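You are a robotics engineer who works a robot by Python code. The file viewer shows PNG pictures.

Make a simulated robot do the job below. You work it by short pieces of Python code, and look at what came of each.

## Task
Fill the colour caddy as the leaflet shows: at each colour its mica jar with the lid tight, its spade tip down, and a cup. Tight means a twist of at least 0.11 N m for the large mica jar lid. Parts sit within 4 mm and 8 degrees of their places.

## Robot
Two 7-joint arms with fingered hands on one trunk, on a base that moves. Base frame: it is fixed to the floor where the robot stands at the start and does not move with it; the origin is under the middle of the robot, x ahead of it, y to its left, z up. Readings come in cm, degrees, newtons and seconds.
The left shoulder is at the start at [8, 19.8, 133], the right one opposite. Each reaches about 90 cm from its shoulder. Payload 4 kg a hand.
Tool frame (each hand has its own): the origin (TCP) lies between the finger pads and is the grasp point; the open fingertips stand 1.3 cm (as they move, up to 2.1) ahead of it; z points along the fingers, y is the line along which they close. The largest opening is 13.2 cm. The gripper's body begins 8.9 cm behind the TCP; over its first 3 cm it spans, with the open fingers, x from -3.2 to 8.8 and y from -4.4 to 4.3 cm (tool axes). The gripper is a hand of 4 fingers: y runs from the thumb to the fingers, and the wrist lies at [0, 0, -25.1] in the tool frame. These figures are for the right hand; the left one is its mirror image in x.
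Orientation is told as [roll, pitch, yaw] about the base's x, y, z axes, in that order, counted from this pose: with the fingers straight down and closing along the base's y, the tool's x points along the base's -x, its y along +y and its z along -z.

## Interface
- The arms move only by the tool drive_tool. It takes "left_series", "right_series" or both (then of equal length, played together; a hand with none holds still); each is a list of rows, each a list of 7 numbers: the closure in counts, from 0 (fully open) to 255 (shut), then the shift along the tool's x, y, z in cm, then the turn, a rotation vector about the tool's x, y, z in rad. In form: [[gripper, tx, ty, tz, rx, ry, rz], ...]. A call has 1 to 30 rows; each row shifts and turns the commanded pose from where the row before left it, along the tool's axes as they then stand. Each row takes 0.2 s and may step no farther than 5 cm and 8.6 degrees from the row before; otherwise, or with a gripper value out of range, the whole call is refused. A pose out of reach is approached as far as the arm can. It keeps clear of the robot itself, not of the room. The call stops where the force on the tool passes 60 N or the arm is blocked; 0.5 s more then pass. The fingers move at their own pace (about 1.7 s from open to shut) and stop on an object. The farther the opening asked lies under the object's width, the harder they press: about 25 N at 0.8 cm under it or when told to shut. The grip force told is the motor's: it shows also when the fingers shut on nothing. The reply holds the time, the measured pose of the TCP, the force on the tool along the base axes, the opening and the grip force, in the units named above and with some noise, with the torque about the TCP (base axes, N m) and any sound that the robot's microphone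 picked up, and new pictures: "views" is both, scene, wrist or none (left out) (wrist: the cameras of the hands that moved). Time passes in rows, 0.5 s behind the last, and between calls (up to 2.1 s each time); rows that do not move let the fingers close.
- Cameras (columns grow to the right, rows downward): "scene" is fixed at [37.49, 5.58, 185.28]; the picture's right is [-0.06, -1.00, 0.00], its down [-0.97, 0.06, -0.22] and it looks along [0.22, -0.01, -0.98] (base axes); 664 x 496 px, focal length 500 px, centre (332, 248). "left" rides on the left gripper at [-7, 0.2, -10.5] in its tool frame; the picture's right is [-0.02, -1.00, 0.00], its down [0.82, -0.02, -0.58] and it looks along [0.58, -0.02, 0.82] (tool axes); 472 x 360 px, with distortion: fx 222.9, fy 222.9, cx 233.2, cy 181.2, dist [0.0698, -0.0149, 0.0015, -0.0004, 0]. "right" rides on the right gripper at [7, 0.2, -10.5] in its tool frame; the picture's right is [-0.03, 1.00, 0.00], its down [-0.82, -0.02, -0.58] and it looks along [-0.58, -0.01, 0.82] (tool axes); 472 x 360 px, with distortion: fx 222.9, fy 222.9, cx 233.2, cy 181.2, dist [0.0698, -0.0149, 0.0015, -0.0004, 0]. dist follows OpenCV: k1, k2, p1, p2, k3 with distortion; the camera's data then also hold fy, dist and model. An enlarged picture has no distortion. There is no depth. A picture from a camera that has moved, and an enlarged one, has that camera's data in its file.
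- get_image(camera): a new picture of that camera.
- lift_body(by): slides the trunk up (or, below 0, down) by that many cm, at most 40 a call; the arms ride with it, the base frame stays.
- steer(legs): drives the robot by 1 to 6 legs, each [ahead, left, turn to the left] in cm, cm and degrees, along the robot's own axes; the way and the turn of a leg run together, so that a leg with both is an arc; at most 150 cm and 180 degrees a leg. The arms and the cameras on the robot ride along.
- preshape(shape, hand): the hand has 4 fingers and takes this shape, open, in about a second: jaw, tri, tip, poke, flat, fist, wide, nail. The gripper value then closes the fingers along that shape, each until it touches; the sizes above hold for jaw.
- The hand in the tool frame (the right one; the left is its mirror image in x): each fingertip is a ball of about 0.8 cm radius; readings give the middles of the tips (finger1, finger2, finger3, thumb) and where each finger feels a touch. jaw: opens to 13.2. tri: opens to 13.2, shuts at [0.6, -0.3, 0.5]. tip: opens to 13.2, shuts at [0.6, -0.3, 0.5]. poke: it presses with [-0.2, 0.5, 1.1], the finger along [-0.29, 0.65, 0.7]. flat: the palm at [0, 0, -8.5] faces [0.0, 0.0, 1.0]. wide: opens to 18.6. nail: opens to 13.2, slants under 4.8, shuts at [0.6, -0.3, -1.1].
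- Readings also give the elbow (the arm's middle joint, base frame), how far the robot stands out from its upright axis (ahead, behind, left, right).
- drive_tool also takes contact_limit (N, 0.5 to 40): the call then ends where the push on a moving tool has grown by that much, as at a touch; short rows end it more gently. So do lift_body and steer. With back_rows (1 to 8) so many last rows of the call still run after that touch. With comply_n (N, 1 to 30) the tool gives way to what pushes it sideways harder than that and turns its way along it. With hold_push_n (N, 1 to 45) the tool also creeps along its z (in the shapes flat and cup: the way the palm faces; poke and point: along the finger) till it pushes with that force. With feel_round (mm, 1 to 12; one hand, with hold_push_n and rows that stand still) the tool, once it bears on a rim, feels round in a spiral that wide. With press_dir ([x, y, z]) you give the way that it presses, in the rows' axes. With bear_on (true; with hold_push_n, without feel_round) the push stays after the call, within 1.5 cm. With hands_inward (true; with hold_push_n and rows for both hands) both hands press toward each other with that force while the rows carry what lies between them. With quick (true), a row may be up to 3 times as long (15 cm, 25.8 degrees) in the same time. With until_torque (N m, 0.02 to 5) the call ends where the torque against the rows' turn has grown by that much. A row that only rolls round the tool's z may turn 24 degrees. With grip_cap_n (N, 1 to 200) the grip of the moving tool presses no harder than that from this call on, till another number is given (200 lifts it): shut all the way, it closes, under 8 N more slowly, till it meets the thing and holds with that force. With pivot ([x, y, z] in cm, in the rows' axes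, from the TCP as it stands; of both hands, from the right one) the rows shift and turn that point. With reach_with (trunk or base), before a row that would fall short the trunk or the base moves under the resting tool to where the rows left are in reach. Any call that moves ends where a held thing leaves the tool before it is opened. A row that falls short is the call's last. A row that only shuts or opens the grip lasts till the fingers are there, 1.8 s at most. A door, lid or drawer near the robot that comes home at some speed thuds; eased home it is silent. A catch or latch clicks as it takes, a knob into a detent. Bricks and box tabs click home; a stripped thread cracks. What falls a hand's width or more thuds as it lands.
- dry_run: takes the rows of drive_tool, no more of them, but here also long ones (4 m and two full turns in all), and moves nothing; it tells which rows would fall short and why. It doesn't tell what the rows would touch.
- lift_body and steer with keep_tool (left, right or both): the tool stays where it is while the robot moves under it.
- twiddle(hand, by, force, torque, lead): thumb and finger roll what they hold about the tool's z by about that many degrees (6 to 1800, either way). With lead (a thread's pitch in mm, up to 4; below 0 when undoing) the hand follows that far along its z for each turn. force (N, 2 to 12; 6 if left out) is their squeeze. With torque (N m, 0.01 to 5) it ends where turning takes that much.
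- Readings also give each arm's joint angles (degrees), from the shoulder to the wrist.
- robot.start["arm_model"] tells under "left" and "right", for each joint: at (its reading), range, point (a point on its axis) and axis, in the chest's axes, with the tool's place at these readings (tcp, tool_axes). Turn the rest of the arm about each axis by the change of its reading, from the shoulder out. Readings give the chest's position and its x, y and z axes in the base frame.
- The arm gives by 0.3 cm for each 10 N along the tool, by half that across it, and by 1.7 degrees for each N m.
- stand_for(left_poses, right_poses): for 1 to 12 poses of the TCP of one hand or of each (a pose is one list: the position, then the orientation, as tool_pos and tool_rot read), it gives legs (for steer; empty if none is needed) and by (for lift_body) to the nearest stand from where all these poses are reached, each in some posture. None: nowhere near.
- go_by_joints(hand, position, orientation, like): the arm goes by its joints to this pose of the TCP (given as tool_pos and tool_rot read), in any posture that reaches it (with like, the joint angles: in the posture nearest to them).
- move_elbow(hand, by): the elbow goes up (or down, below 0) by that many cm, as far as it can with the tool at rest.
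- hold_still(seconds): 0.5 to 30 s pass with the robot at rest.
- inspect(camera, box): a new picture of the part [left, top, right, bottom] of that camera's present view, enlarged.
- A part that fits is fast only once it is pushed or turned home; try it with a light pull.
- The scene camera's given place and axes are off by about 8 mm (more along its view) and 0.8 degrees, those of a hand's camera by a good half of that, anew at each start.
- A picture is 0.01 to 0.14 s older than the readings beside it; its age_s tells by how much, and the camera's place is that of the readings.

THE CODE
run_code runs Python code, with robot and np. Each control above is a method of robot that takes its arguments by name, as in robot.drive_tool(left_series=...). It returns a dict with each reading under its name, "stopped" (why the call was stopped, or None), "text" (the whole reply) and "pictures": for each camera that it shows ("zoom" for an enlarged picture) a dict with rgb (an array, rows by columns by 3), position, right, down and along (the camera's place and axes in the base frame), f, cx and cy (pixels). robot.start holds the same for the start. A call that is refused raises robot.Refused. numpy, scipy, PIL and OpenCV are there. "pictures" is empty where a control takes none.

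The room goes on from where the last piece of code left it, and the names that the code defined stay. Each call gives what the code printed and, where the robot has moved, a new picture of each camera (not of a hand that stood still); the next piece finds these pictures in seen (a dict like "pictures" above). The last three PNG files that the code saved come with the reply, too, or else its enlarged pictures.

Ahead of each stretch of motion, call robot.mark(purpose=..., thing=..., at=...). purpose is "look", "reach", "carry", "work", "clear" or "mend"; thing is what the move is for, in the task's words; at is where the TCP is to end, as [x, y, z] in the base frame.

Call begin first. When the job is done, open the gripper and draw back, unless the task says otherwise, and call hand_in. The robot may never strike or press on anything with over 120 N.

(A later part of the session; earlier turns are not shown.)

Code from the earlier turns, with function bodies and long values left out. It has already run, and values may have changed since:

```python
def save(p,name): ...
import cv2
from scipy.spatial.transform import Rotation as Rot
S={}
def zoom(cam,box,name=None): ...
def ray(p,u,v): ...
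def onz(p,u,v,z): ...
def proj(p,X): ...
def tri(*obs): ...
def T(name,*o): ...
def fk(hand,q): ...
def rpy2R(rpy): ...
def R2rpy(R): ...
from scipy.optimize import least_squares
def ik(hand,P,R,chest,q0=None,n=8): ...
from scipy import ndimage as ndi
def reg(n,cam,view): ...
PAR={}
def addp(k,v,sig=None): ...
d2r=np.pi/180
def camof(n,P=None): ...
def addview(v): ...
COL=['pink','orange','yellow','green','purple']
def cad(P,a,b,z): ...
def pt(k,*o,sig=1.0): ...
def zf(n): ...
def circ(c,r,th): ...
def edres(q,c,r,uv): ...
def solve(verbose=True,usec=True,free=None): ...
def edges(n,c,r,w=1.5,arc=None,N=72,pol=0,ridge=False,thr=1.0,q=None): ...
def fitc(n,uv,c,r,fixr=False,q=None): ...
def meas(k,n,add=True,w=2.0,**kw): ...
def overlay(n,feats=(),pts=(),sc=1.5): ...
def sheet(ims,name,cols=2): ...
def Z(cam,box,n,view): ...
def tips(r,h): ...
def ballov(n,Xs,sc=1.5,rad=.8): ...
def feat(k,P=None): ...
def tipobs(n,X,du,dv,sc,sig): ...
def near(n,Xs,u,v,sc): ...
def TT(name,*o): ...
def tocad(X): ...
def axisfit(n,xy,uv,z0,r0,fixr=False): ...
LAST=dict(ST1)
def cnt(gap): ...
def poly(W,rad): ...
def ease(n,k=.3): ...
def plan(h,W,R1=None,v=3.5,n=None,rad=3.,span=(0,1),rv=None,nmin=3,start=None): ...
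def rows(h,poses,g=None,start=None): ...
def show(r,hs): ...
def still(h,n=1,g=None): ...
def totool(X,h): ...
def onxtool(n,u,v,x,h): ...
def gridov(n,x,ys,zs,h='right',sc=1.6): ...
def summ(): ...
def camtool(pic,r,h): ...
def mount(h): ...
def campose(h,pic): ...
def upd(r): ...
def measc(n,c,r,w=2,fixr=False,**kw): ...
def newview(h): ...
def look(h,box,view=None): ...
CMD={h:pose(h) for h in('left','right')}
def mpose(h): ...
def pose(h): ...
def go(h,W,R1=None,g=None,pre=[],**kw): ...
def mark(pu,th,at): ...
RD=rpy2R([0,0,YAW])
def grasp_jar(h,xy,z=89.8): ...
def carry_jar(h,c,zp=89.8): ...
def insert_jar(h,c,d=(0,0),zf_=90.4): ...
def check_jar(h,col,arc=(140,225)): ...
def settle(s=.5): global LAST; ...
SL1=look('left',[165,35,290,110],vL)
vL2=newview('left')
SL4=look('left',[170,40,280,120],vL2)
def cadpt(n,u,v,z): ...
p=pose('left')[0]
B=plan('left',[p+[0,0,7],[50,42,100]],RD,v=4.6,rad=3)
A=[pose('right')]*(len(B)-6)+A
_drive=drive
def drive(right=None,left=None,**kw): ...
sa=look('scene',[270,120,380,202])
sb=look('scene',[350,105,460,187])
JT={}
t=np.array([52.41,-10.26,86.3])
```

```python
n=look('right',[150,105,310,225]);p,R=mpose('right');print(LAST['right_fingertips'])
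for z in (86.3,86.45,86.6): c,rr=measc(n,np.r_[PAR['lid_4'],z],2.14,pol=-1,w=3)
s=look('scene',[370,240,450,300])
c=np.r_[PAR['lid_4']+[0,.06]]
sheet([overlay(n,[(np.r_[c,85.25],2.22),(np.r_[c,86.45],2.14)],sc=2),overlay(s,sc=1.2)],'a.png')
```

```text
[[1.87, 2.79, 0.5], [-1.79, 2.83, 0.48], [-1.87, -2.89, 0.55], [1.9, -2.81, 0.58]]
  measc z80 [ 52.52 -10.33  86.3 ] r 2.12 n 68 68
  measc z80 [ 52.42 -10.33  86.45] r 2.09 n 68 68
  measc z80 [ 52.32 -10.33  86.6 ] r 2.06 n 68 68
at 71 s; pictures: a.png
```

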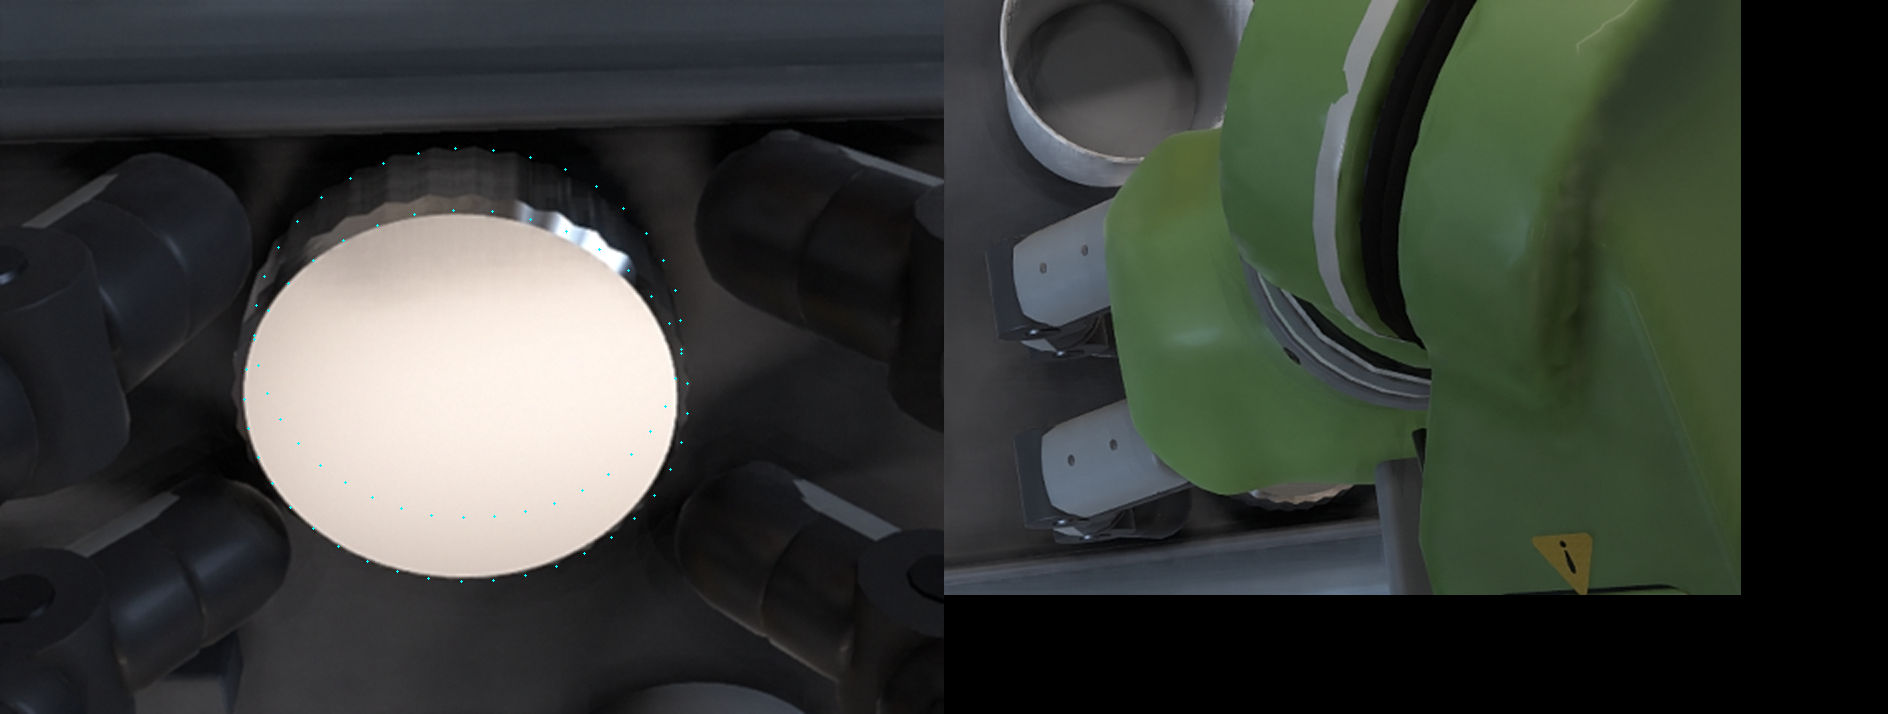

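```python
p=pose('right')[0]
r=drive(rows('right',[(p+[0,-.05,-.15],RD)])+still('right',1,255),grip_cap_n=30,gain=0)
print(r['right_fingertips'])
n=look('right',[150,105,310,225]);p,R=mpose('right')
c,rr=measc(n,np.r_[PAR['lid_4'],86.44],2.1,pol=-1,w=3);print((c-p)@R)
sheet([overlay(n,sc=1.5)],'a.png',1)
```

```text
right t 72.8 pos [52.34, -10.28, 86.73] rot [0.1, 0.2, 3.6] F [-0.5, 0.0, 0.6] T [-0.04, -0.02, 0.0] gap 2.6 grip 24.8 q [-21.3, -37.2, 46.7, 101.6, 123.0, 144.3, 50.4]
  | right_touch: [[1.51, 1.35, 0.3], [-1.6, 1.52, 0.28], [-1.54, -1.75, 0.36], [1.53, -1.39, 0.39]]
  | right joints allow a turn about the tool's z of: [130.0, -240.0]
  meas right [ 52.28 -10.21  86.76] [0.19 0.06 3.68] err [-0.13  0.09  0.13] [ 0.18  0.08 -0.09]
[[1.82, 1.64, 0.23], [-1.79, 2.0, 0.37], [-1.79, -2.04, 0.45], [1.9, -1.6, 0.4]]
  measc z82 [ 52.44 -10.29  86.44] r 2.02 n 23 48
[-0.16 -0.09  0.32]
at 73 s; pictures: scene, right, a.png
```

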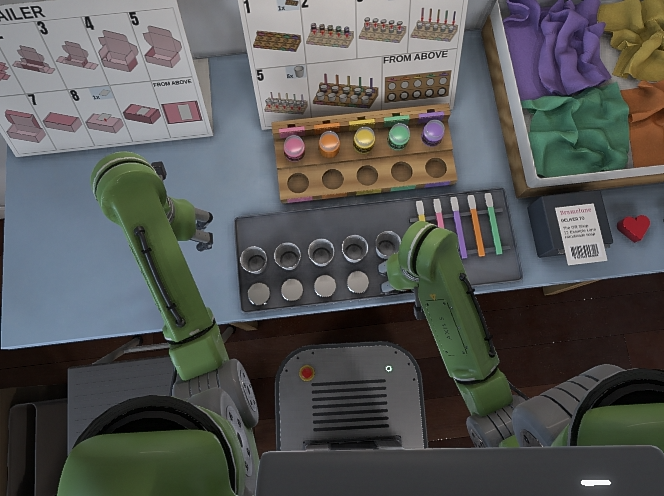

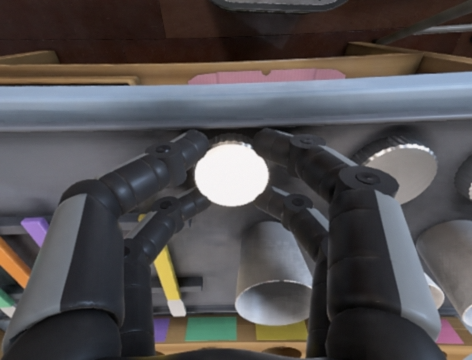

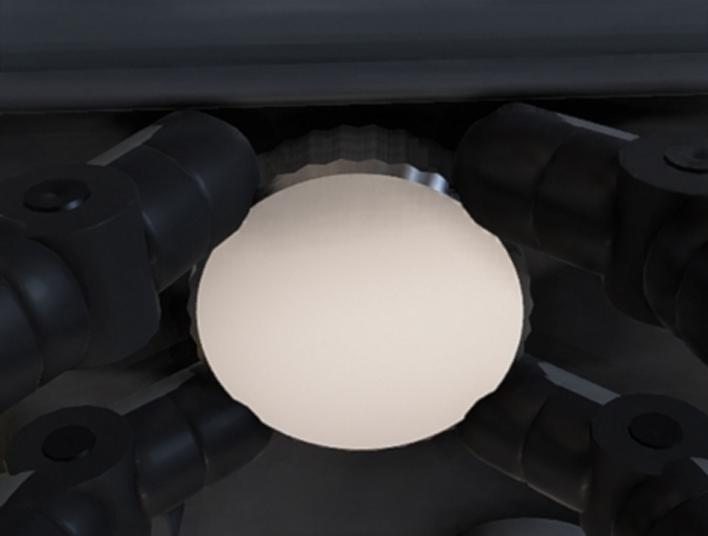

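```python
def lidfit(h='right',r=2.09,show=True):
    n=look(h,[150,105,310,225]);q=camof(n);p,R=mpose(h)
    im=np.asarray(S[n]['rgb'],float).mean(2)
    c0=proj(q,p+R@[0,0,.2])[0]
    # rays from the middle, strongest falling edge
    g=ndi.gaussian_filter(im,1.0);pts=[]
    for a in np.radians(np.arange(0,360,4)):
        s=np.arange(70,135,.25);d=np.array([np.cos(a),np.sin(a)]);P_=c0+np.outer(s,d)-.5
        pr=ndi.map_coordinates(g,[P_[:,1],P_[:,0]],order=1);gr=np.gradient(pr);j=np.argmin(gr)
        if gr[j]<-.4: pts.append(c0+s[j]*d)
    pts=np.array(pts);th=np.linspace(0,2*np.pi,720)
    def model(x): 
        Rl=R@Rot.from_rotvec([x[3],x[4],0]).as_matrix();return proj(q,p+R@x[:3]+circ(np.zeros(3),r,th)@Rl.T)
    def res(x):
        m=model(x);cc=m.mean(0);am=np.arctan2(*(m-cc).T[::-1]);ap=np.arctan2(*(pts-cc).T[::-1])
        return np.linalg.norm(pts-cc,axis=1)-np.interp(ap,am,np.linalg.norm(m-cc,axis=1),period=2*np.pi)
    s=least_squares(lambda x:np.r_[res(x),x[3:]/.1],[0,0,.2,0,0],loss='cauchy',f_scale=.5)
    e=res(s.x);print('lid top in tool',s.x[:3],'tilt',s.x[3:]/d2r,'inl',(abs(e)<1).sum(),len(e))
    o=overlay(n,sc=1.5)
    for u,v in model(s.x)[::12]: cv2.circle(o,(int(u*1.5),int(v*1.5)),1,(0,255,0),-1)
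    if show: sheet([o],'a.png',1)
    return s.x,o
x,o=lidfit()
```

```text
lid top in tool [-0.1   0.1   0.13] tilt [ 0.17 -1.6 ] inl 73 90
at 73 s; pictures: a.png
```

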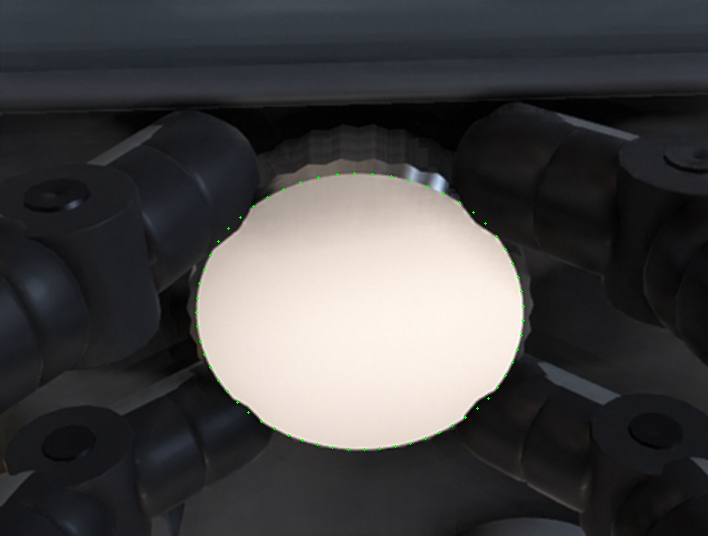

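```python
def Rroll(a): return RD@Rot.from_rotvec([0,0,a*d2r]).as_matrix()
def rollof(R,near):
    M=RD.T@R;a=np.degrees(np.arctan2(M[1,0],M[0,0]));return a+360*np.round((near-a)/360)
def plan_roll(h,W,a0,a1,n=None,rad=3,lead=2,tail=1,v=4):
    p0=pose(h)[0];pts,s=poly([p0]+list(W),rad)
    k=int(np.ceil(abs(a1-a0)/8.4))+1 if abs(a1-a0)>1 else 1
    n=n or max(k+lead+tail,int(np.ceil(s[-1]/v/.8)));k=n-lead-tail
    w=np.ones(k);w[0]=w[-1]=.5;f=np.r_[np.zeros(lead),np.cumsum(w)/w.sum(),np.ones(tail)]
    return [(np.array([np.interp(e*s[-1],s,pts[:,j]) for j in range(3)]),Rroll(a0+(a1-a0)*ff)) for e,ff in zip(ease(n,.15),f)]
off=np.array([-.1,.08,0]);A0=-200
t=np.r_[JT['purple'][:2],94.3]-Rroll(A0)@off;p=pose('right')[0]
P_=plan_roll('right',[np.r_[p[:2],95],np.r_[t[:2],96],t],0,A0,rad=[3,1.7],lead=3,tail=1)
print(len(P_),np.array([np.r_[a[0],rollof(a[1],-100)] for a in P_])[:8])
mark('carry','lid',np.r_[t[:2],93.1])
r=drive(rows('right',P_));print(t,r['right_fingertips'])
x,o=lidfit(show=False)
n=look('right',[100,40,360,235])
sheet([o,overlay(n,[(JT[c],1.8) for c in ['green','purple']]+['hb_purple'])],'a.png')
```

```text
29 [[ 52.41 -10.3   86.9    0.  ]
 [ 52.41 -10.3   87.67   0.  ]
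 [ 52.41 -10.3   88.85   0.  ]
 [ 52.41 -10.3   90.29  -4.17]
 [ 52.41 -10.3   91.79 -12.5 ]
 [ 52.58 -10.35  93.28 -20.83]
 [ 53.39 -10.56  94.5  -29.17]
 [ 54.73 -10.91  95.04 -37.5 ]]
right t 79.1 pos [81.87, -18.04, 94.44] rot [0.0, -0.1, -156.5] F [0.3, -0.4, 0.5] T [0.0, 0.04, -0.02] gap 2.33 grip 17.5 q [-1.9, 20.7, 63.2, 13.3, 138.9, 120.2, -152.8]
  | right_touch: [[1.5, 0.84, 0.19], [-1.58, 1.64, 0.36], [-1.61, -1.97, 0.41], [1.65, -0.94, 0.17]]
  | right joints allow a turn about the tool's z of: [340.0, -20.0]
  meas right [ 81.99 -18.07  94.56] [   0.01   -0.22 -156.38] err [-0.02 -0.    0.26] [-0.1   0.2  -0.15]
[ 82.01 -18.06  94.3 ] [[1.72, 1.11, 0.15], [-1.79, 2.0, 0.37], [-1.8, -2.19, 0.43], [1.97, -1.13, 0.1]]
lid top in tool [-0.3  -0.05 -0.16] tilt [-1.36  1.67] inl 42 88
at 79 s; pictures: scene, right, a.png
```

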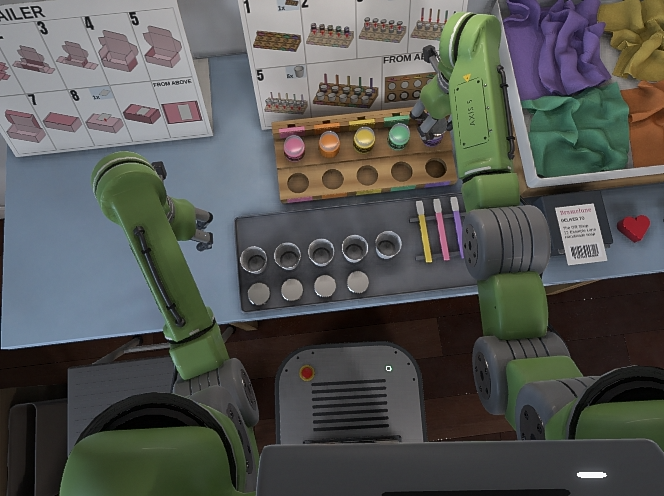

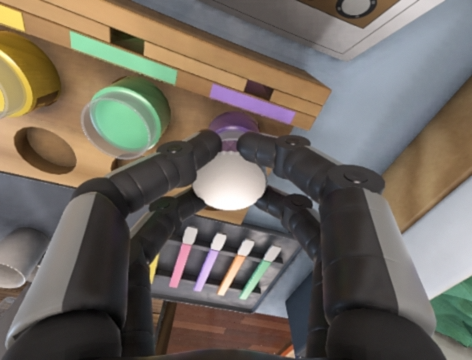

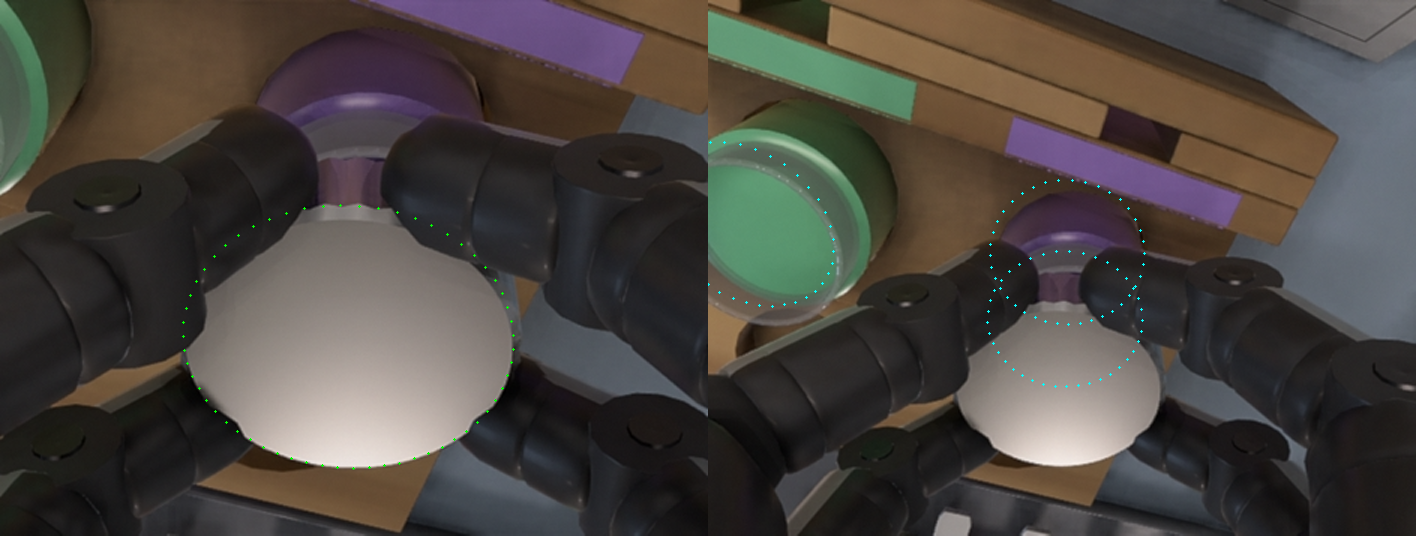

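```python
vA=newview('right');addview(vA)
na=look('right',[0,60,180,195],vA);nb=look('right',[175,60,310,165],vA);nc=look('right',[150,105,310,225],vA)
p,R=mpose('right')
print(tocad(onz(camof(nb),0,0,91.38)))
sheet([overlay(na,[(JT[c],1.8) for c in ['green']]+['hf_green','hf_yellow']),overlay(nb,[(JT['purple'],1.87),(JT['purple']-[0,0,1.45],2.05),'hb_purple']),overlay(nc,[(p+R@[-.41,-.1,0],2.09),(p+R@[-.41,-.1,1.2],2.22)])],'a.png')
measc(na,JT['green']+[-.35,0,0],1.8,ridge=True,w=3);print(JT['green'])
meas('hf_yellow',na,pol=1,w=4,add=False);meas('hf_green',na,pol=1,w=4,add=False)
```

```text
[ 4.27 -9.71 91.38]
  measc z86 [ 81.13 -11.22  92.33] r 1.83 n 63 71
[ 81.52 -11.08  92.33]
hf_yellow z86 d [-0.27 -0.19] r 2.25 n 72 72 rms 0.09
hf_green z86 d [-0.18 -0.32] r 2.31 n 23 39 rms 0.14
at 79 s; pictures: a.png
```

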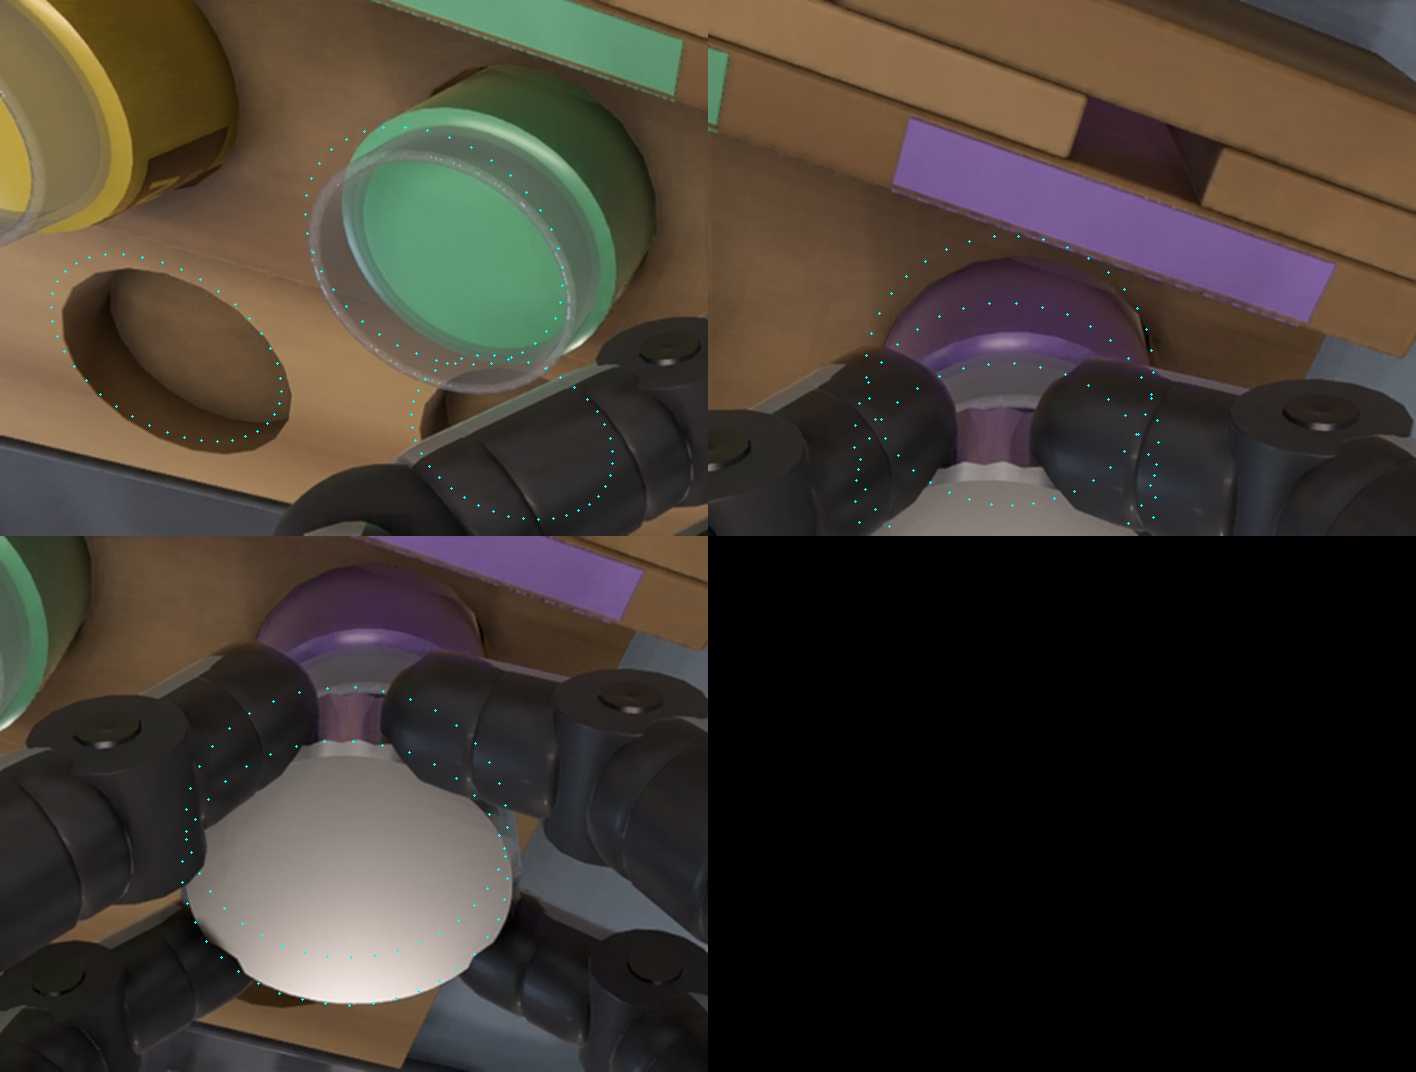

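```python
def crop(n,box,sc,marks=()):
    im=np.asarray(S[n]['rgb']).astype(np.uint8)[box[1]:box[3],box[0]:box[2]];im=cv2.resize(im,None,fx=sc,fy=sc,interpolation=cv2.INTER_CUBIC)
    for X in marks:
        u,v=(proj(camof(n),X)[0]-box[:2])*sc;cv2.drawMarker(im,(int(round(u)),int(round(v))),(0,255,255),cv2.MARKER_CROSS,11,1)
    return im
def wallpts(col,z=91.38):
    b=(2-COL.index(col))*PAR['cad_dim'][0]
    return [cad(PAR,a,b+bb,z) for a,bb in [(3.25,2.55),(3.25,-2.55),(3.95,2.55),(3.95,-2.55),(4.08,.81),(4.08,-.81),(4.77,.81),(4.77,-.81)]]
sheet([crop('sz1',[330,100,560,220],4,wallpts('purple')),crop(nb,[110,50,440,230],2.8,wallpts('purple')),crop('sz0',[300,170,530,290],4,wallpts('orange')),crop(SL1,[20,90,440,280],2.2,wallpts('orange'))],'a.png')
```

```text
at 79 s; pictures: a.png
```

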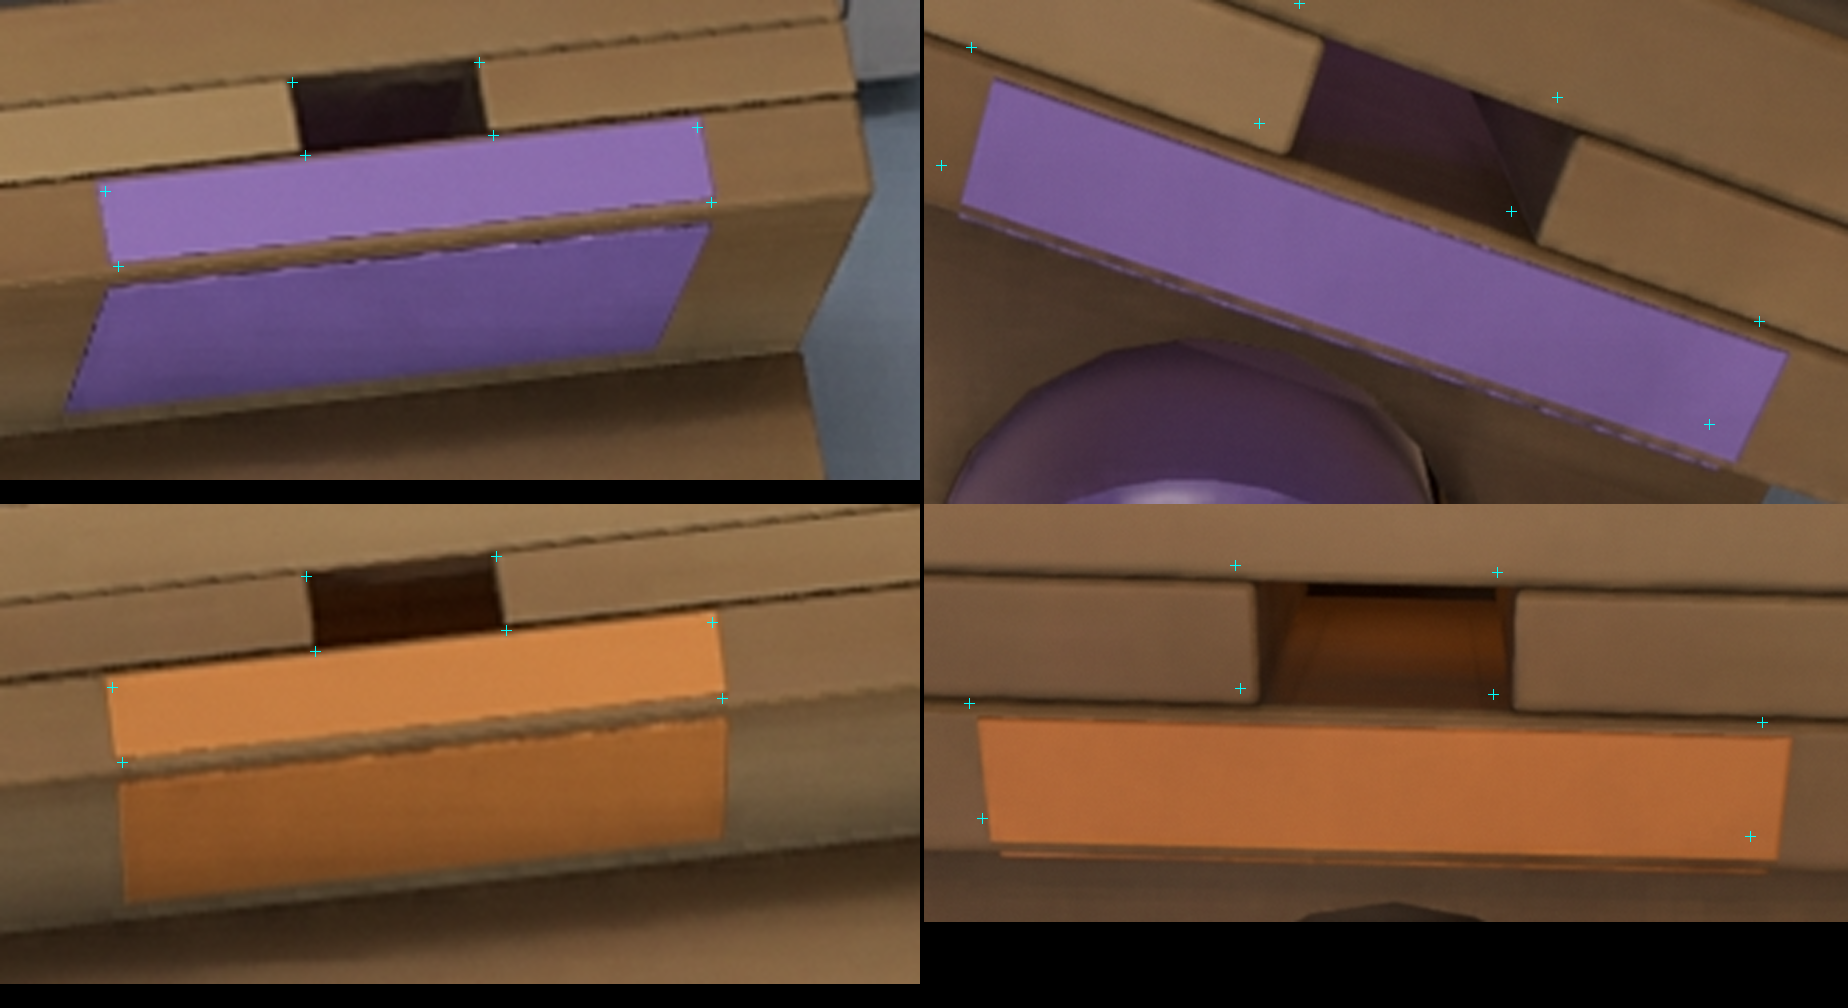

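```python
def wallpts(col,z=91.38):
    b=(2-COL.index(col))*PAR['cad_dim'][0]
    return [cad(PAR,a,b+bb,z) for a,bb in [(3.29,2.59),(3.29,-2.59),(4.03,2.59),(4.03,-2.59),(4.10,.81),(4.10,-.81),(4.79,.81),(4.79,-.81)]]
def viewfit(view,pts,circs,sig=(.5*d2r,.4)):
    def f(x):
        P=dict(PAR);P['v_'+view]=x;o=[x[:3]/sig[0],x[3:]/sig[1]]
        for n,X,u,v in pts: o.append((proj(camof(n,P),X)[0]-[u,v])/zf(n)/.4)
        for n,c,r_,uv in circs: o.append(edres(camof(n,P),c,r_,uv)/zf(n)/.3*np.sqrt(6/len(uv)))
        return np.concatenate(o)
    s=least_squares(f,np.zeros(6),loss='soft_l1');PAR['v_'+view]=s.x;print('view',s.x[:3]/d2r,s.x[3:],'cost',s.cost);return s.x
obs=[(961,204),(1736,461),(993,78),(1787,353),(1288,157),(1538,241),(1324,39),(1579,133)]
pts=[(nb,X,110+(u-924)/2.8,50+v/2.8) for X,(u,v) in zip(wallpts('purple'),obs)]
def cedges(n,c,r_,d=(0,0),**kw):
    c2,r2=measc(n,c+np.r_[d,0],r_,**kw);kw.pop('w',None);kw.pop('fixr',None);uv=edges(n,c2,r2,w=.9,**kw);e=edres(camof(n),c2,r2,uv)/zf(n);return (n,c,r_,uv[abs(e)<.3])
ci=[cedges(na,JT['green'],1.8,(-.39,-.14),ridge=True),cedges(na,*feat('hf_yellow'),(-.27,-.19),pol=1)]
q0=camof(nb);viewfit(vA,pts,ci);q1=camof(nb)
# tool pose implied by the picture
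def toolfromview(h,q0,q1):
    p,R=mpose(h);M=lambda q:np.array([q['right'],q['down'],q['along']]).T
    dR=M(q1)@M(q0).T;return q1['position']+dR@(p-q0['position']),dR@R
pv,Rv=toolfromview('right',q0,q1);print(pv,R2rpy(Rv),mpose('right')[0])
print('lid centre',pv+Rv@[-.41,-.1,1.2],'jar',JT['purple'],feat('hb_purple')[0])
sheet([overlay(na,[(JT[c],1.8) for c in ['green']]+['hf_green','hf_yellow']),overlay(nb,[(JT['purple'],1.87),(JT['purple']-[0,0,1.45],2.05),'hb_purple'],wallpts('purple')),overlay(nc,[(pv+Rv@[-.41,-.1,0],2.09),(pv+Rv@[-.41,-.1,1.2],2.22)])],'a.png')
```

```text
measc z86 [ 81.13 -11.22  92.33] r 1.83 n 63 71
  measc z86 [74.13 -4.47 87.68] r 2.25 n 72 72
view [-1.39 -0.53  0.41] [-0.04 -0.65  0.06] cost 22.93866659124113
[ 82.16 -17.83  94.31] [  -0.22   -1.61 -157.01] [ 81.99 -18.07  94.56]
lid centre [ 81.71 -17.91  93.12] jar [ 81.95 -18.18  92.33] [ 81.92 -18.21  88.49]
at 79 s; pictures: a.png
```

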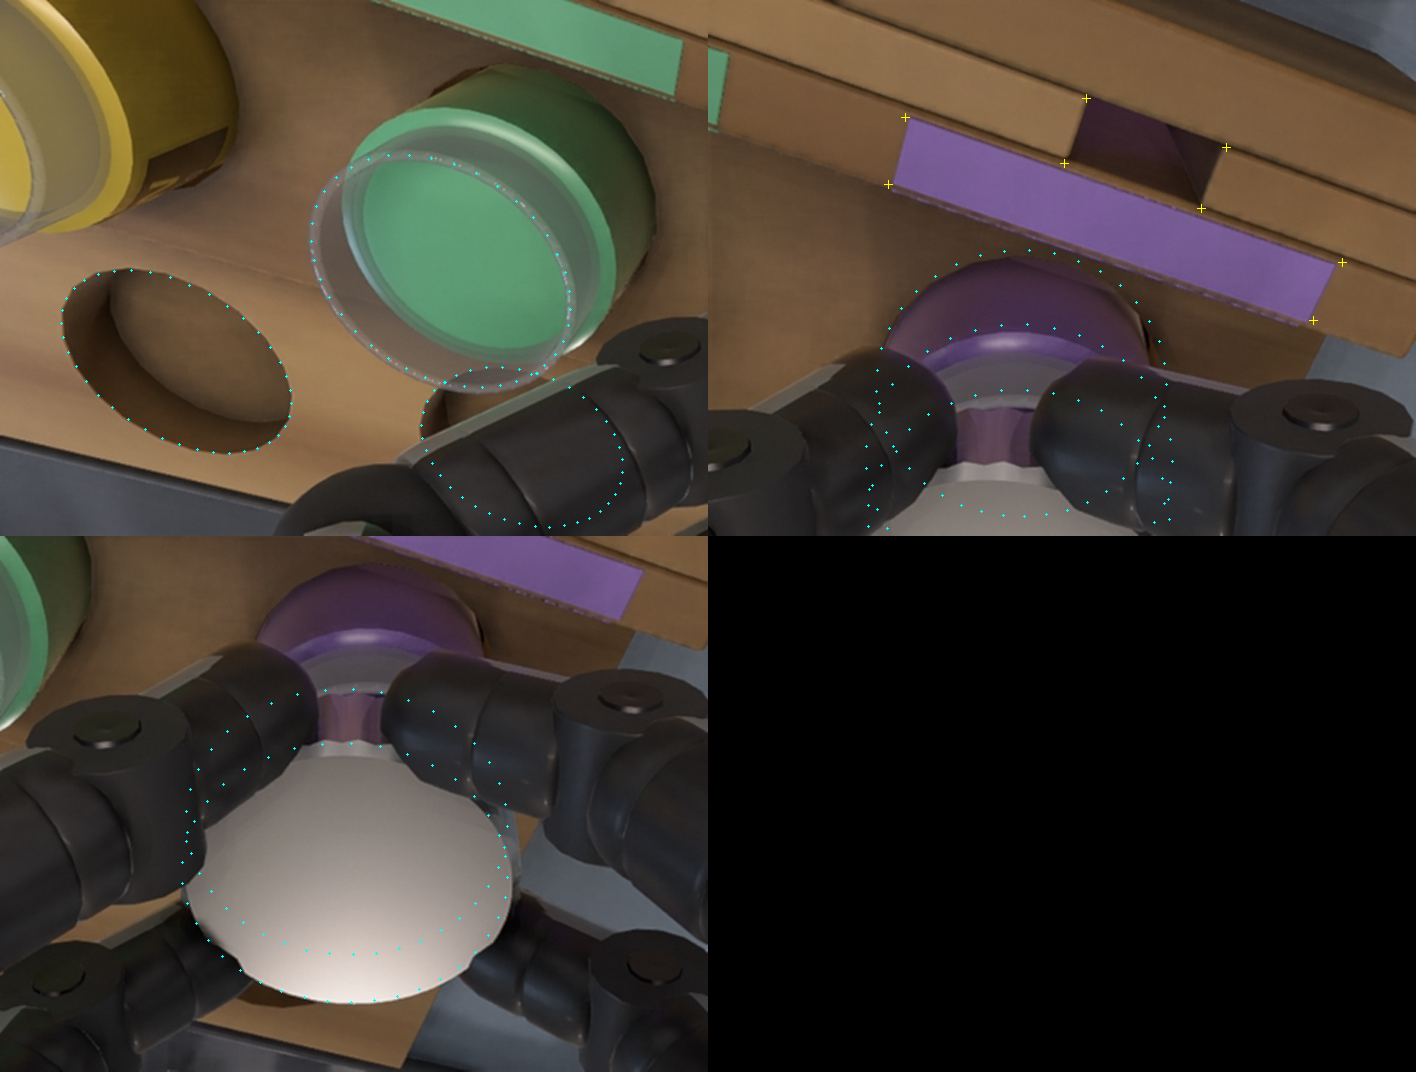

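```python
p,R=pose('right');d=R@[0,.2,0]
r=go('right',[p+d+[0,0,-.3],np.r_[(p+d)[:2],92.4]],Rroll(A0),n=6,rad=.1,contact_limit=3,grip_cap_n=14,gain=0)
print(r['right_fingertips'])
n=look('right',[140,70,320,225]);s=look('scene',[390,90,470,160])
sheet([overlay(n),overlay(s,sc=1.1)],'a.png')
```

```text
right t 80.5 pos [82.1, -18.0, 93.65] rot [0.1, -0.1, -156.5] F [0.6, 0.9, 0.3] T [-0.01, 0.02, 0.02] gap 2.38 grip 11.8 q [-1.8, 20.8, 61.8, 13.8, 139.6, 119.0, -152.2]
STOPPED: stopped in row 4 (right hand): the force on the tool changed by as much as was asked; the commanded pose now lies on the row's line, as far along as the tool got
  | right_touch: [[1.44, 0.95, 0.18], [-1.62, 1.62, 0.42], [-1.67, -1.9, 0.43], [1.55, -1.09, 0.25]]
  | right joints allow a turn about the tool's z of: [340.0, -20.0]
  | stopped in row 4 (right hand): the force on the tool changed by as much as was asked; the commanded pose now lies on the row's line, as far along as the tool got
  meas right [ 82.1  -18.11  93.64] [   0.03   -0.18 -156.51] err [0.02 0.14 0.  ] [-0.08  0.11 -0.26]
[[1.78, 1.24, 0.24], [-1.73, 2.08, 0.44], [-1.8, -2.32, 0.54], [1.95, -1.26, 0.34]]
at 80 s; pictures: scene, right, a.png
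```

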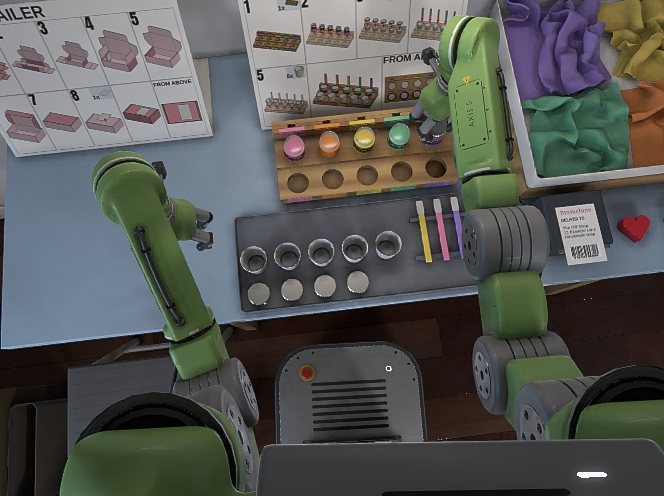

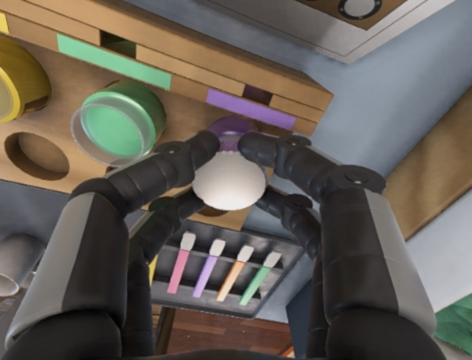

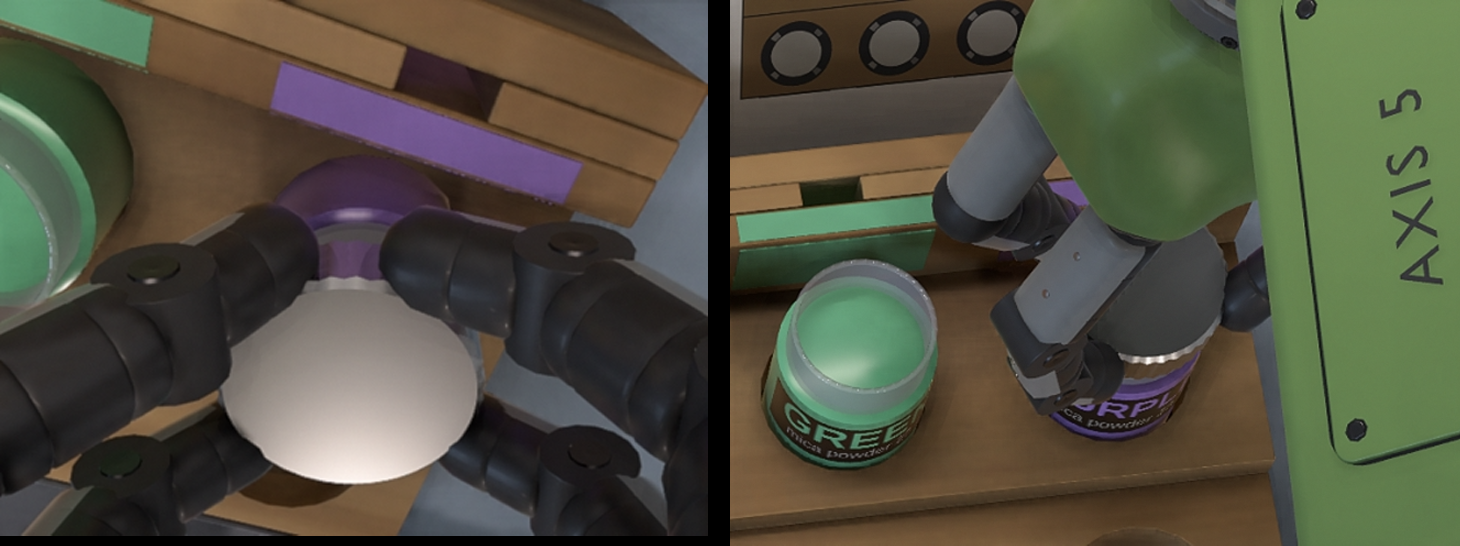

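```python
s=look('scene',[412,108,456,152]);p,R=mpose('right')
lc=p+R@[-.41,-.12,0];print(lc)
sheet([overlay(s,sc=1.4),overlay(s,[(np.r_[JT['purple'][:2],93.6],2.09),(np.r_[JT['purple'][:2],92.4],2.22),(np.r_[JT['purple'][:2],90.85],2.05),'hb_purple'],sc=1.4)],'a.png')
```

```text
[ 81.68 -18.16  93.65]
at 80 s; pictures: a.png
```

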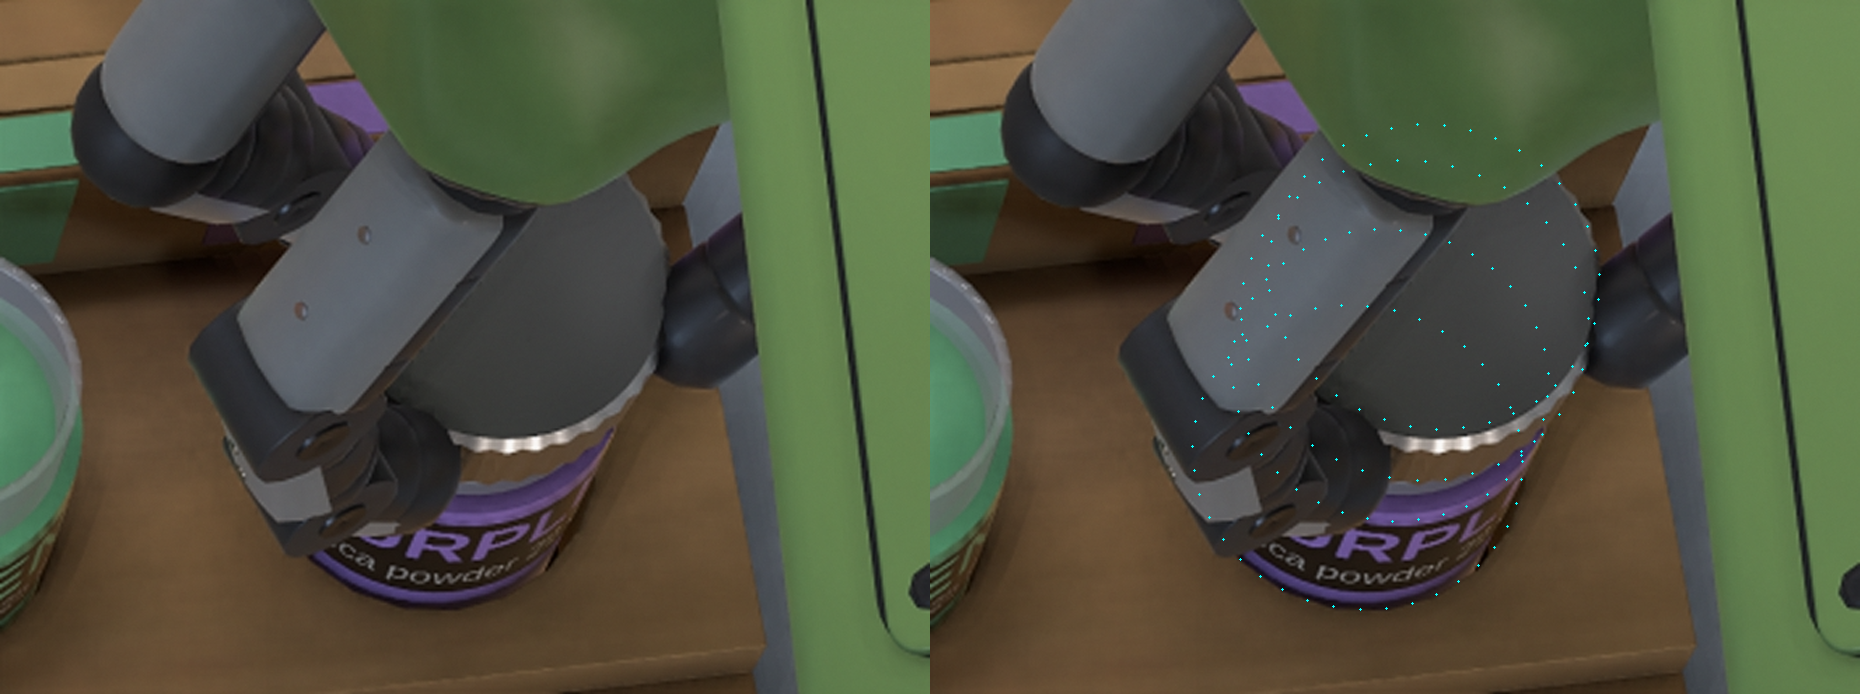

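```python
mark('work','lid on the purple mica jar',pose('right')[0]-[0,0,.6])
r=drive(still('right',3),hold_push_n=6,feel_round=3,sync=True)
print(r['right_fingertips'])
s=look('scene',[412,108,456,152]);n=look('right',[140,70,320,225])
sheet([overlay(n),overlay(s,[(np.r_[JT['purple'][:2],93.0],2.09),'hb_purple'],sc=1.1)],'a.png')
```

```text
right t 89.7 pos [82.21, -18.36, 92.97] rot [-0.5, -2.7, -156.4] F [-1.1, 1.1, 2.6] T [0.04, 0.05, -0.01] gap 2.34 grip 14.1 q [-1.8, 26.0, 56.4, 11.5, 139.1, 119.0, -152.2]
STOPPED: stopped in row 3 (right hand): it sank and bears again, or is held from two sides; the commanded pose is now the measured one
  | left_mean force: [0.02, -0.02, -0.04]
  | right_mean force: [-0.4, -0.72, 3.89]
  | right_touch: [[1.48, 0.93, 0.18], [-1.66, 1.62, 0.36], [-1.63, -1.89, 0.57], [1.62, -1.01, 0.27]]
  | right joints allow a turn about the tool's z of: [340.0, -20.0]
  | the right tool went since the first touch: [0.19, -0.21, -0.68]
  | stopped in row 3 (right hand): it sank and bears again, or is held from two sides; the commanded pose is now the measured one
  meas right [ 82.3  -18.32  92.98] [  -0.39   -2.65 -156.45] err [ 0.21 -0.08 -0.  ] [-0.69  2.55 -0.21]
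[[1.84, 1.1, 0.25], [-1.85, 1.95, 0.42], [-1.8, -2.32, 0.54], [2.0, -1.18, 0.3]]
at 90 s; pictures: scene, right, a.png
```

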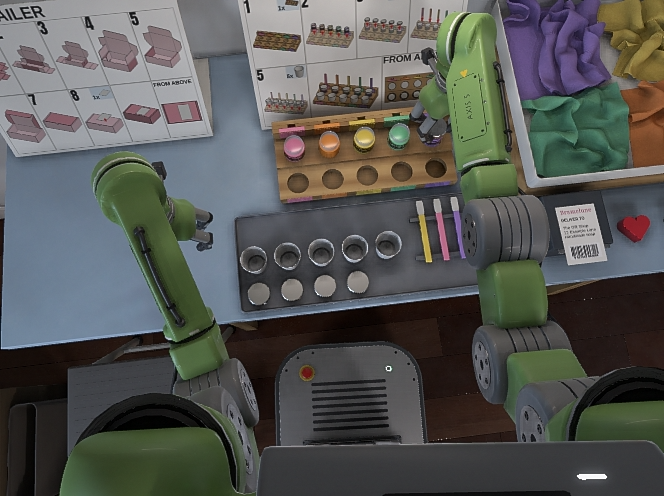

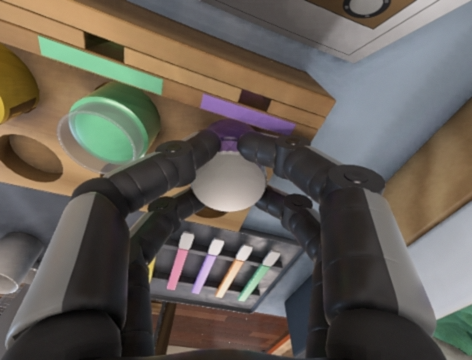

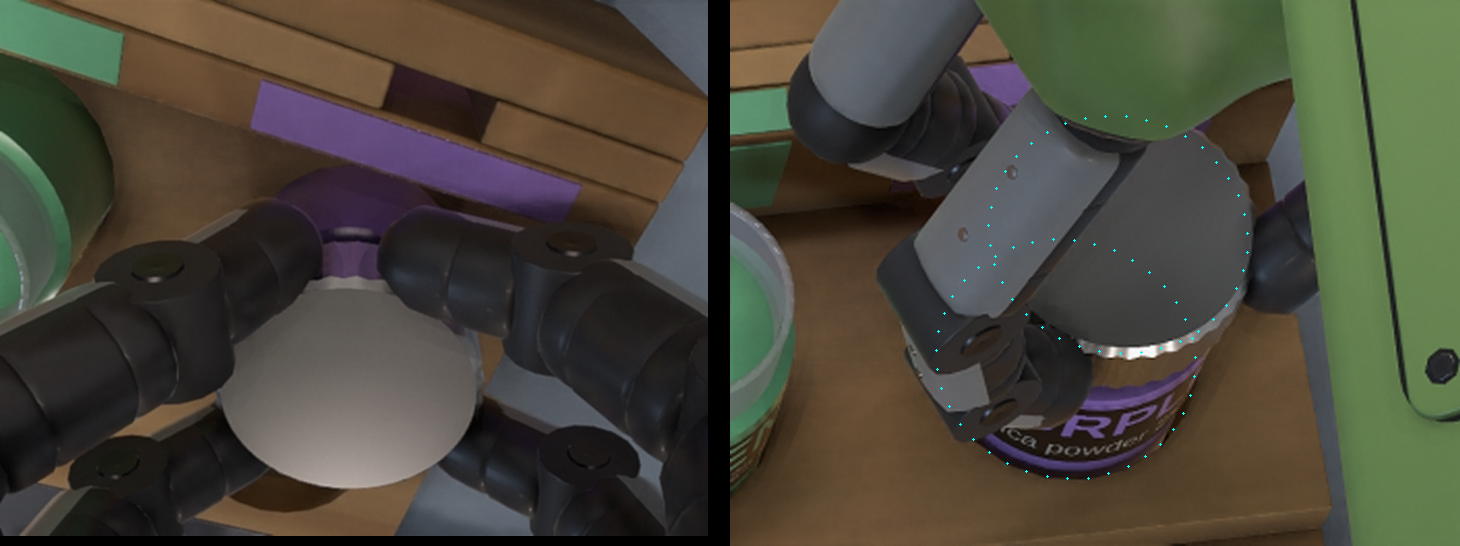

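```python
def lidc(r,h='right'):
    T=np.array(r[h+'_fingertips']);s=least_squares(lambda x:np.linalg.norm(T[:,:2]-x[:2],axis=1)-x[2],[0,0,2.6]);return np.r_[s.x[:2],.3],s.x[2]
def turnrows(h,deg,piv,step=8.4,g=255):
    p,R=pose(h);c=p+R@piv;n=int(np.ceil(abs(deg)/step));out=[]
    for i in range(1,n+1):
        Q=Rot.from_rotvec([0,0,-deg*d2r*i/n]).as_matrix();out.append((c+Q@(p-c),Q@R))
    return rows(h,out,g)
ROLL=rollof(mpose('right')[1],A0)
def turn(h,deg,push,tq,piv=None,step=8.4,**kw):
    global ROLL
    piv=lidc(LAST)[0] if piv is None else np.array(piv)
    R=pose(h)[1];j0=LAST[h+'_joint angles'][6]
    r=drive(**{h:turnrows(h,deg,piv,step)},hold_push_n=push,until_torque=tq,press_dir=[float(x) for x in R.T@[0,0,-1]],gain=0,**kw)
    ROLL=rollof(mpose(h)[1],ROLL+LAST[h+'_joint angles'][6]-j0);print('roll',ROLL,'lid in tool',lidc(r),r[h+'_fingertips']);return r
print(lidc(LAST),ROLL)
r=turn('right',126,8,.08)
s=look('scene',[412,108,456,152]);n=look('right',[140,70,320,225])
sheet([overlay(n),overlay(s,[(np.r_[JT['purple'][:2],93.0],2.09),'hb_purple'],sc=1.1)],'a.png')
```

```text
(array([-0.38, -0.18,  0.3 ]), np.float64(2.5756793522833616)) -199.77571917285732
right t 93.2 pos [81.69, -18.62, 92.72] rot [-0.6, -3.1, 77.7] F [-1.4, -0.2, 7.8] T [0.01, -0.05, -0.01] gap 2.34 grip 13.6 q [0.2, 19.8, 45.5, 39.1, 136.4, 129.4, -33.9]
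  | right_touch: [[1.51, 0.91, 0.22], [-1.59, 1.53, 0.35], [-1.58, -1.83, 0.6], [1.53, -0.98, 0.14]]
  | right joints allow a turn about the tool's z of: [210.0, -150.0]
  meas right [ 81.72 -18.76  92.65] [-0.75 -2.93 77.66] err [ 0.12 -0.1  -0.  ] [ 0.19 -0.41  0.09]
roll -73.88364341517425 lid in tool (array([-0.39, -0.17,  0.3 ]), np.float64(2.5732364046901868)) [[1.84, 1.1, 0.25], [-1.85, 1.95, 0.42], [-1.8, -2.32, 0.54], [1.96, -1.24, 0.2]]
at 93 s; pictures: scene, right, a.png
```

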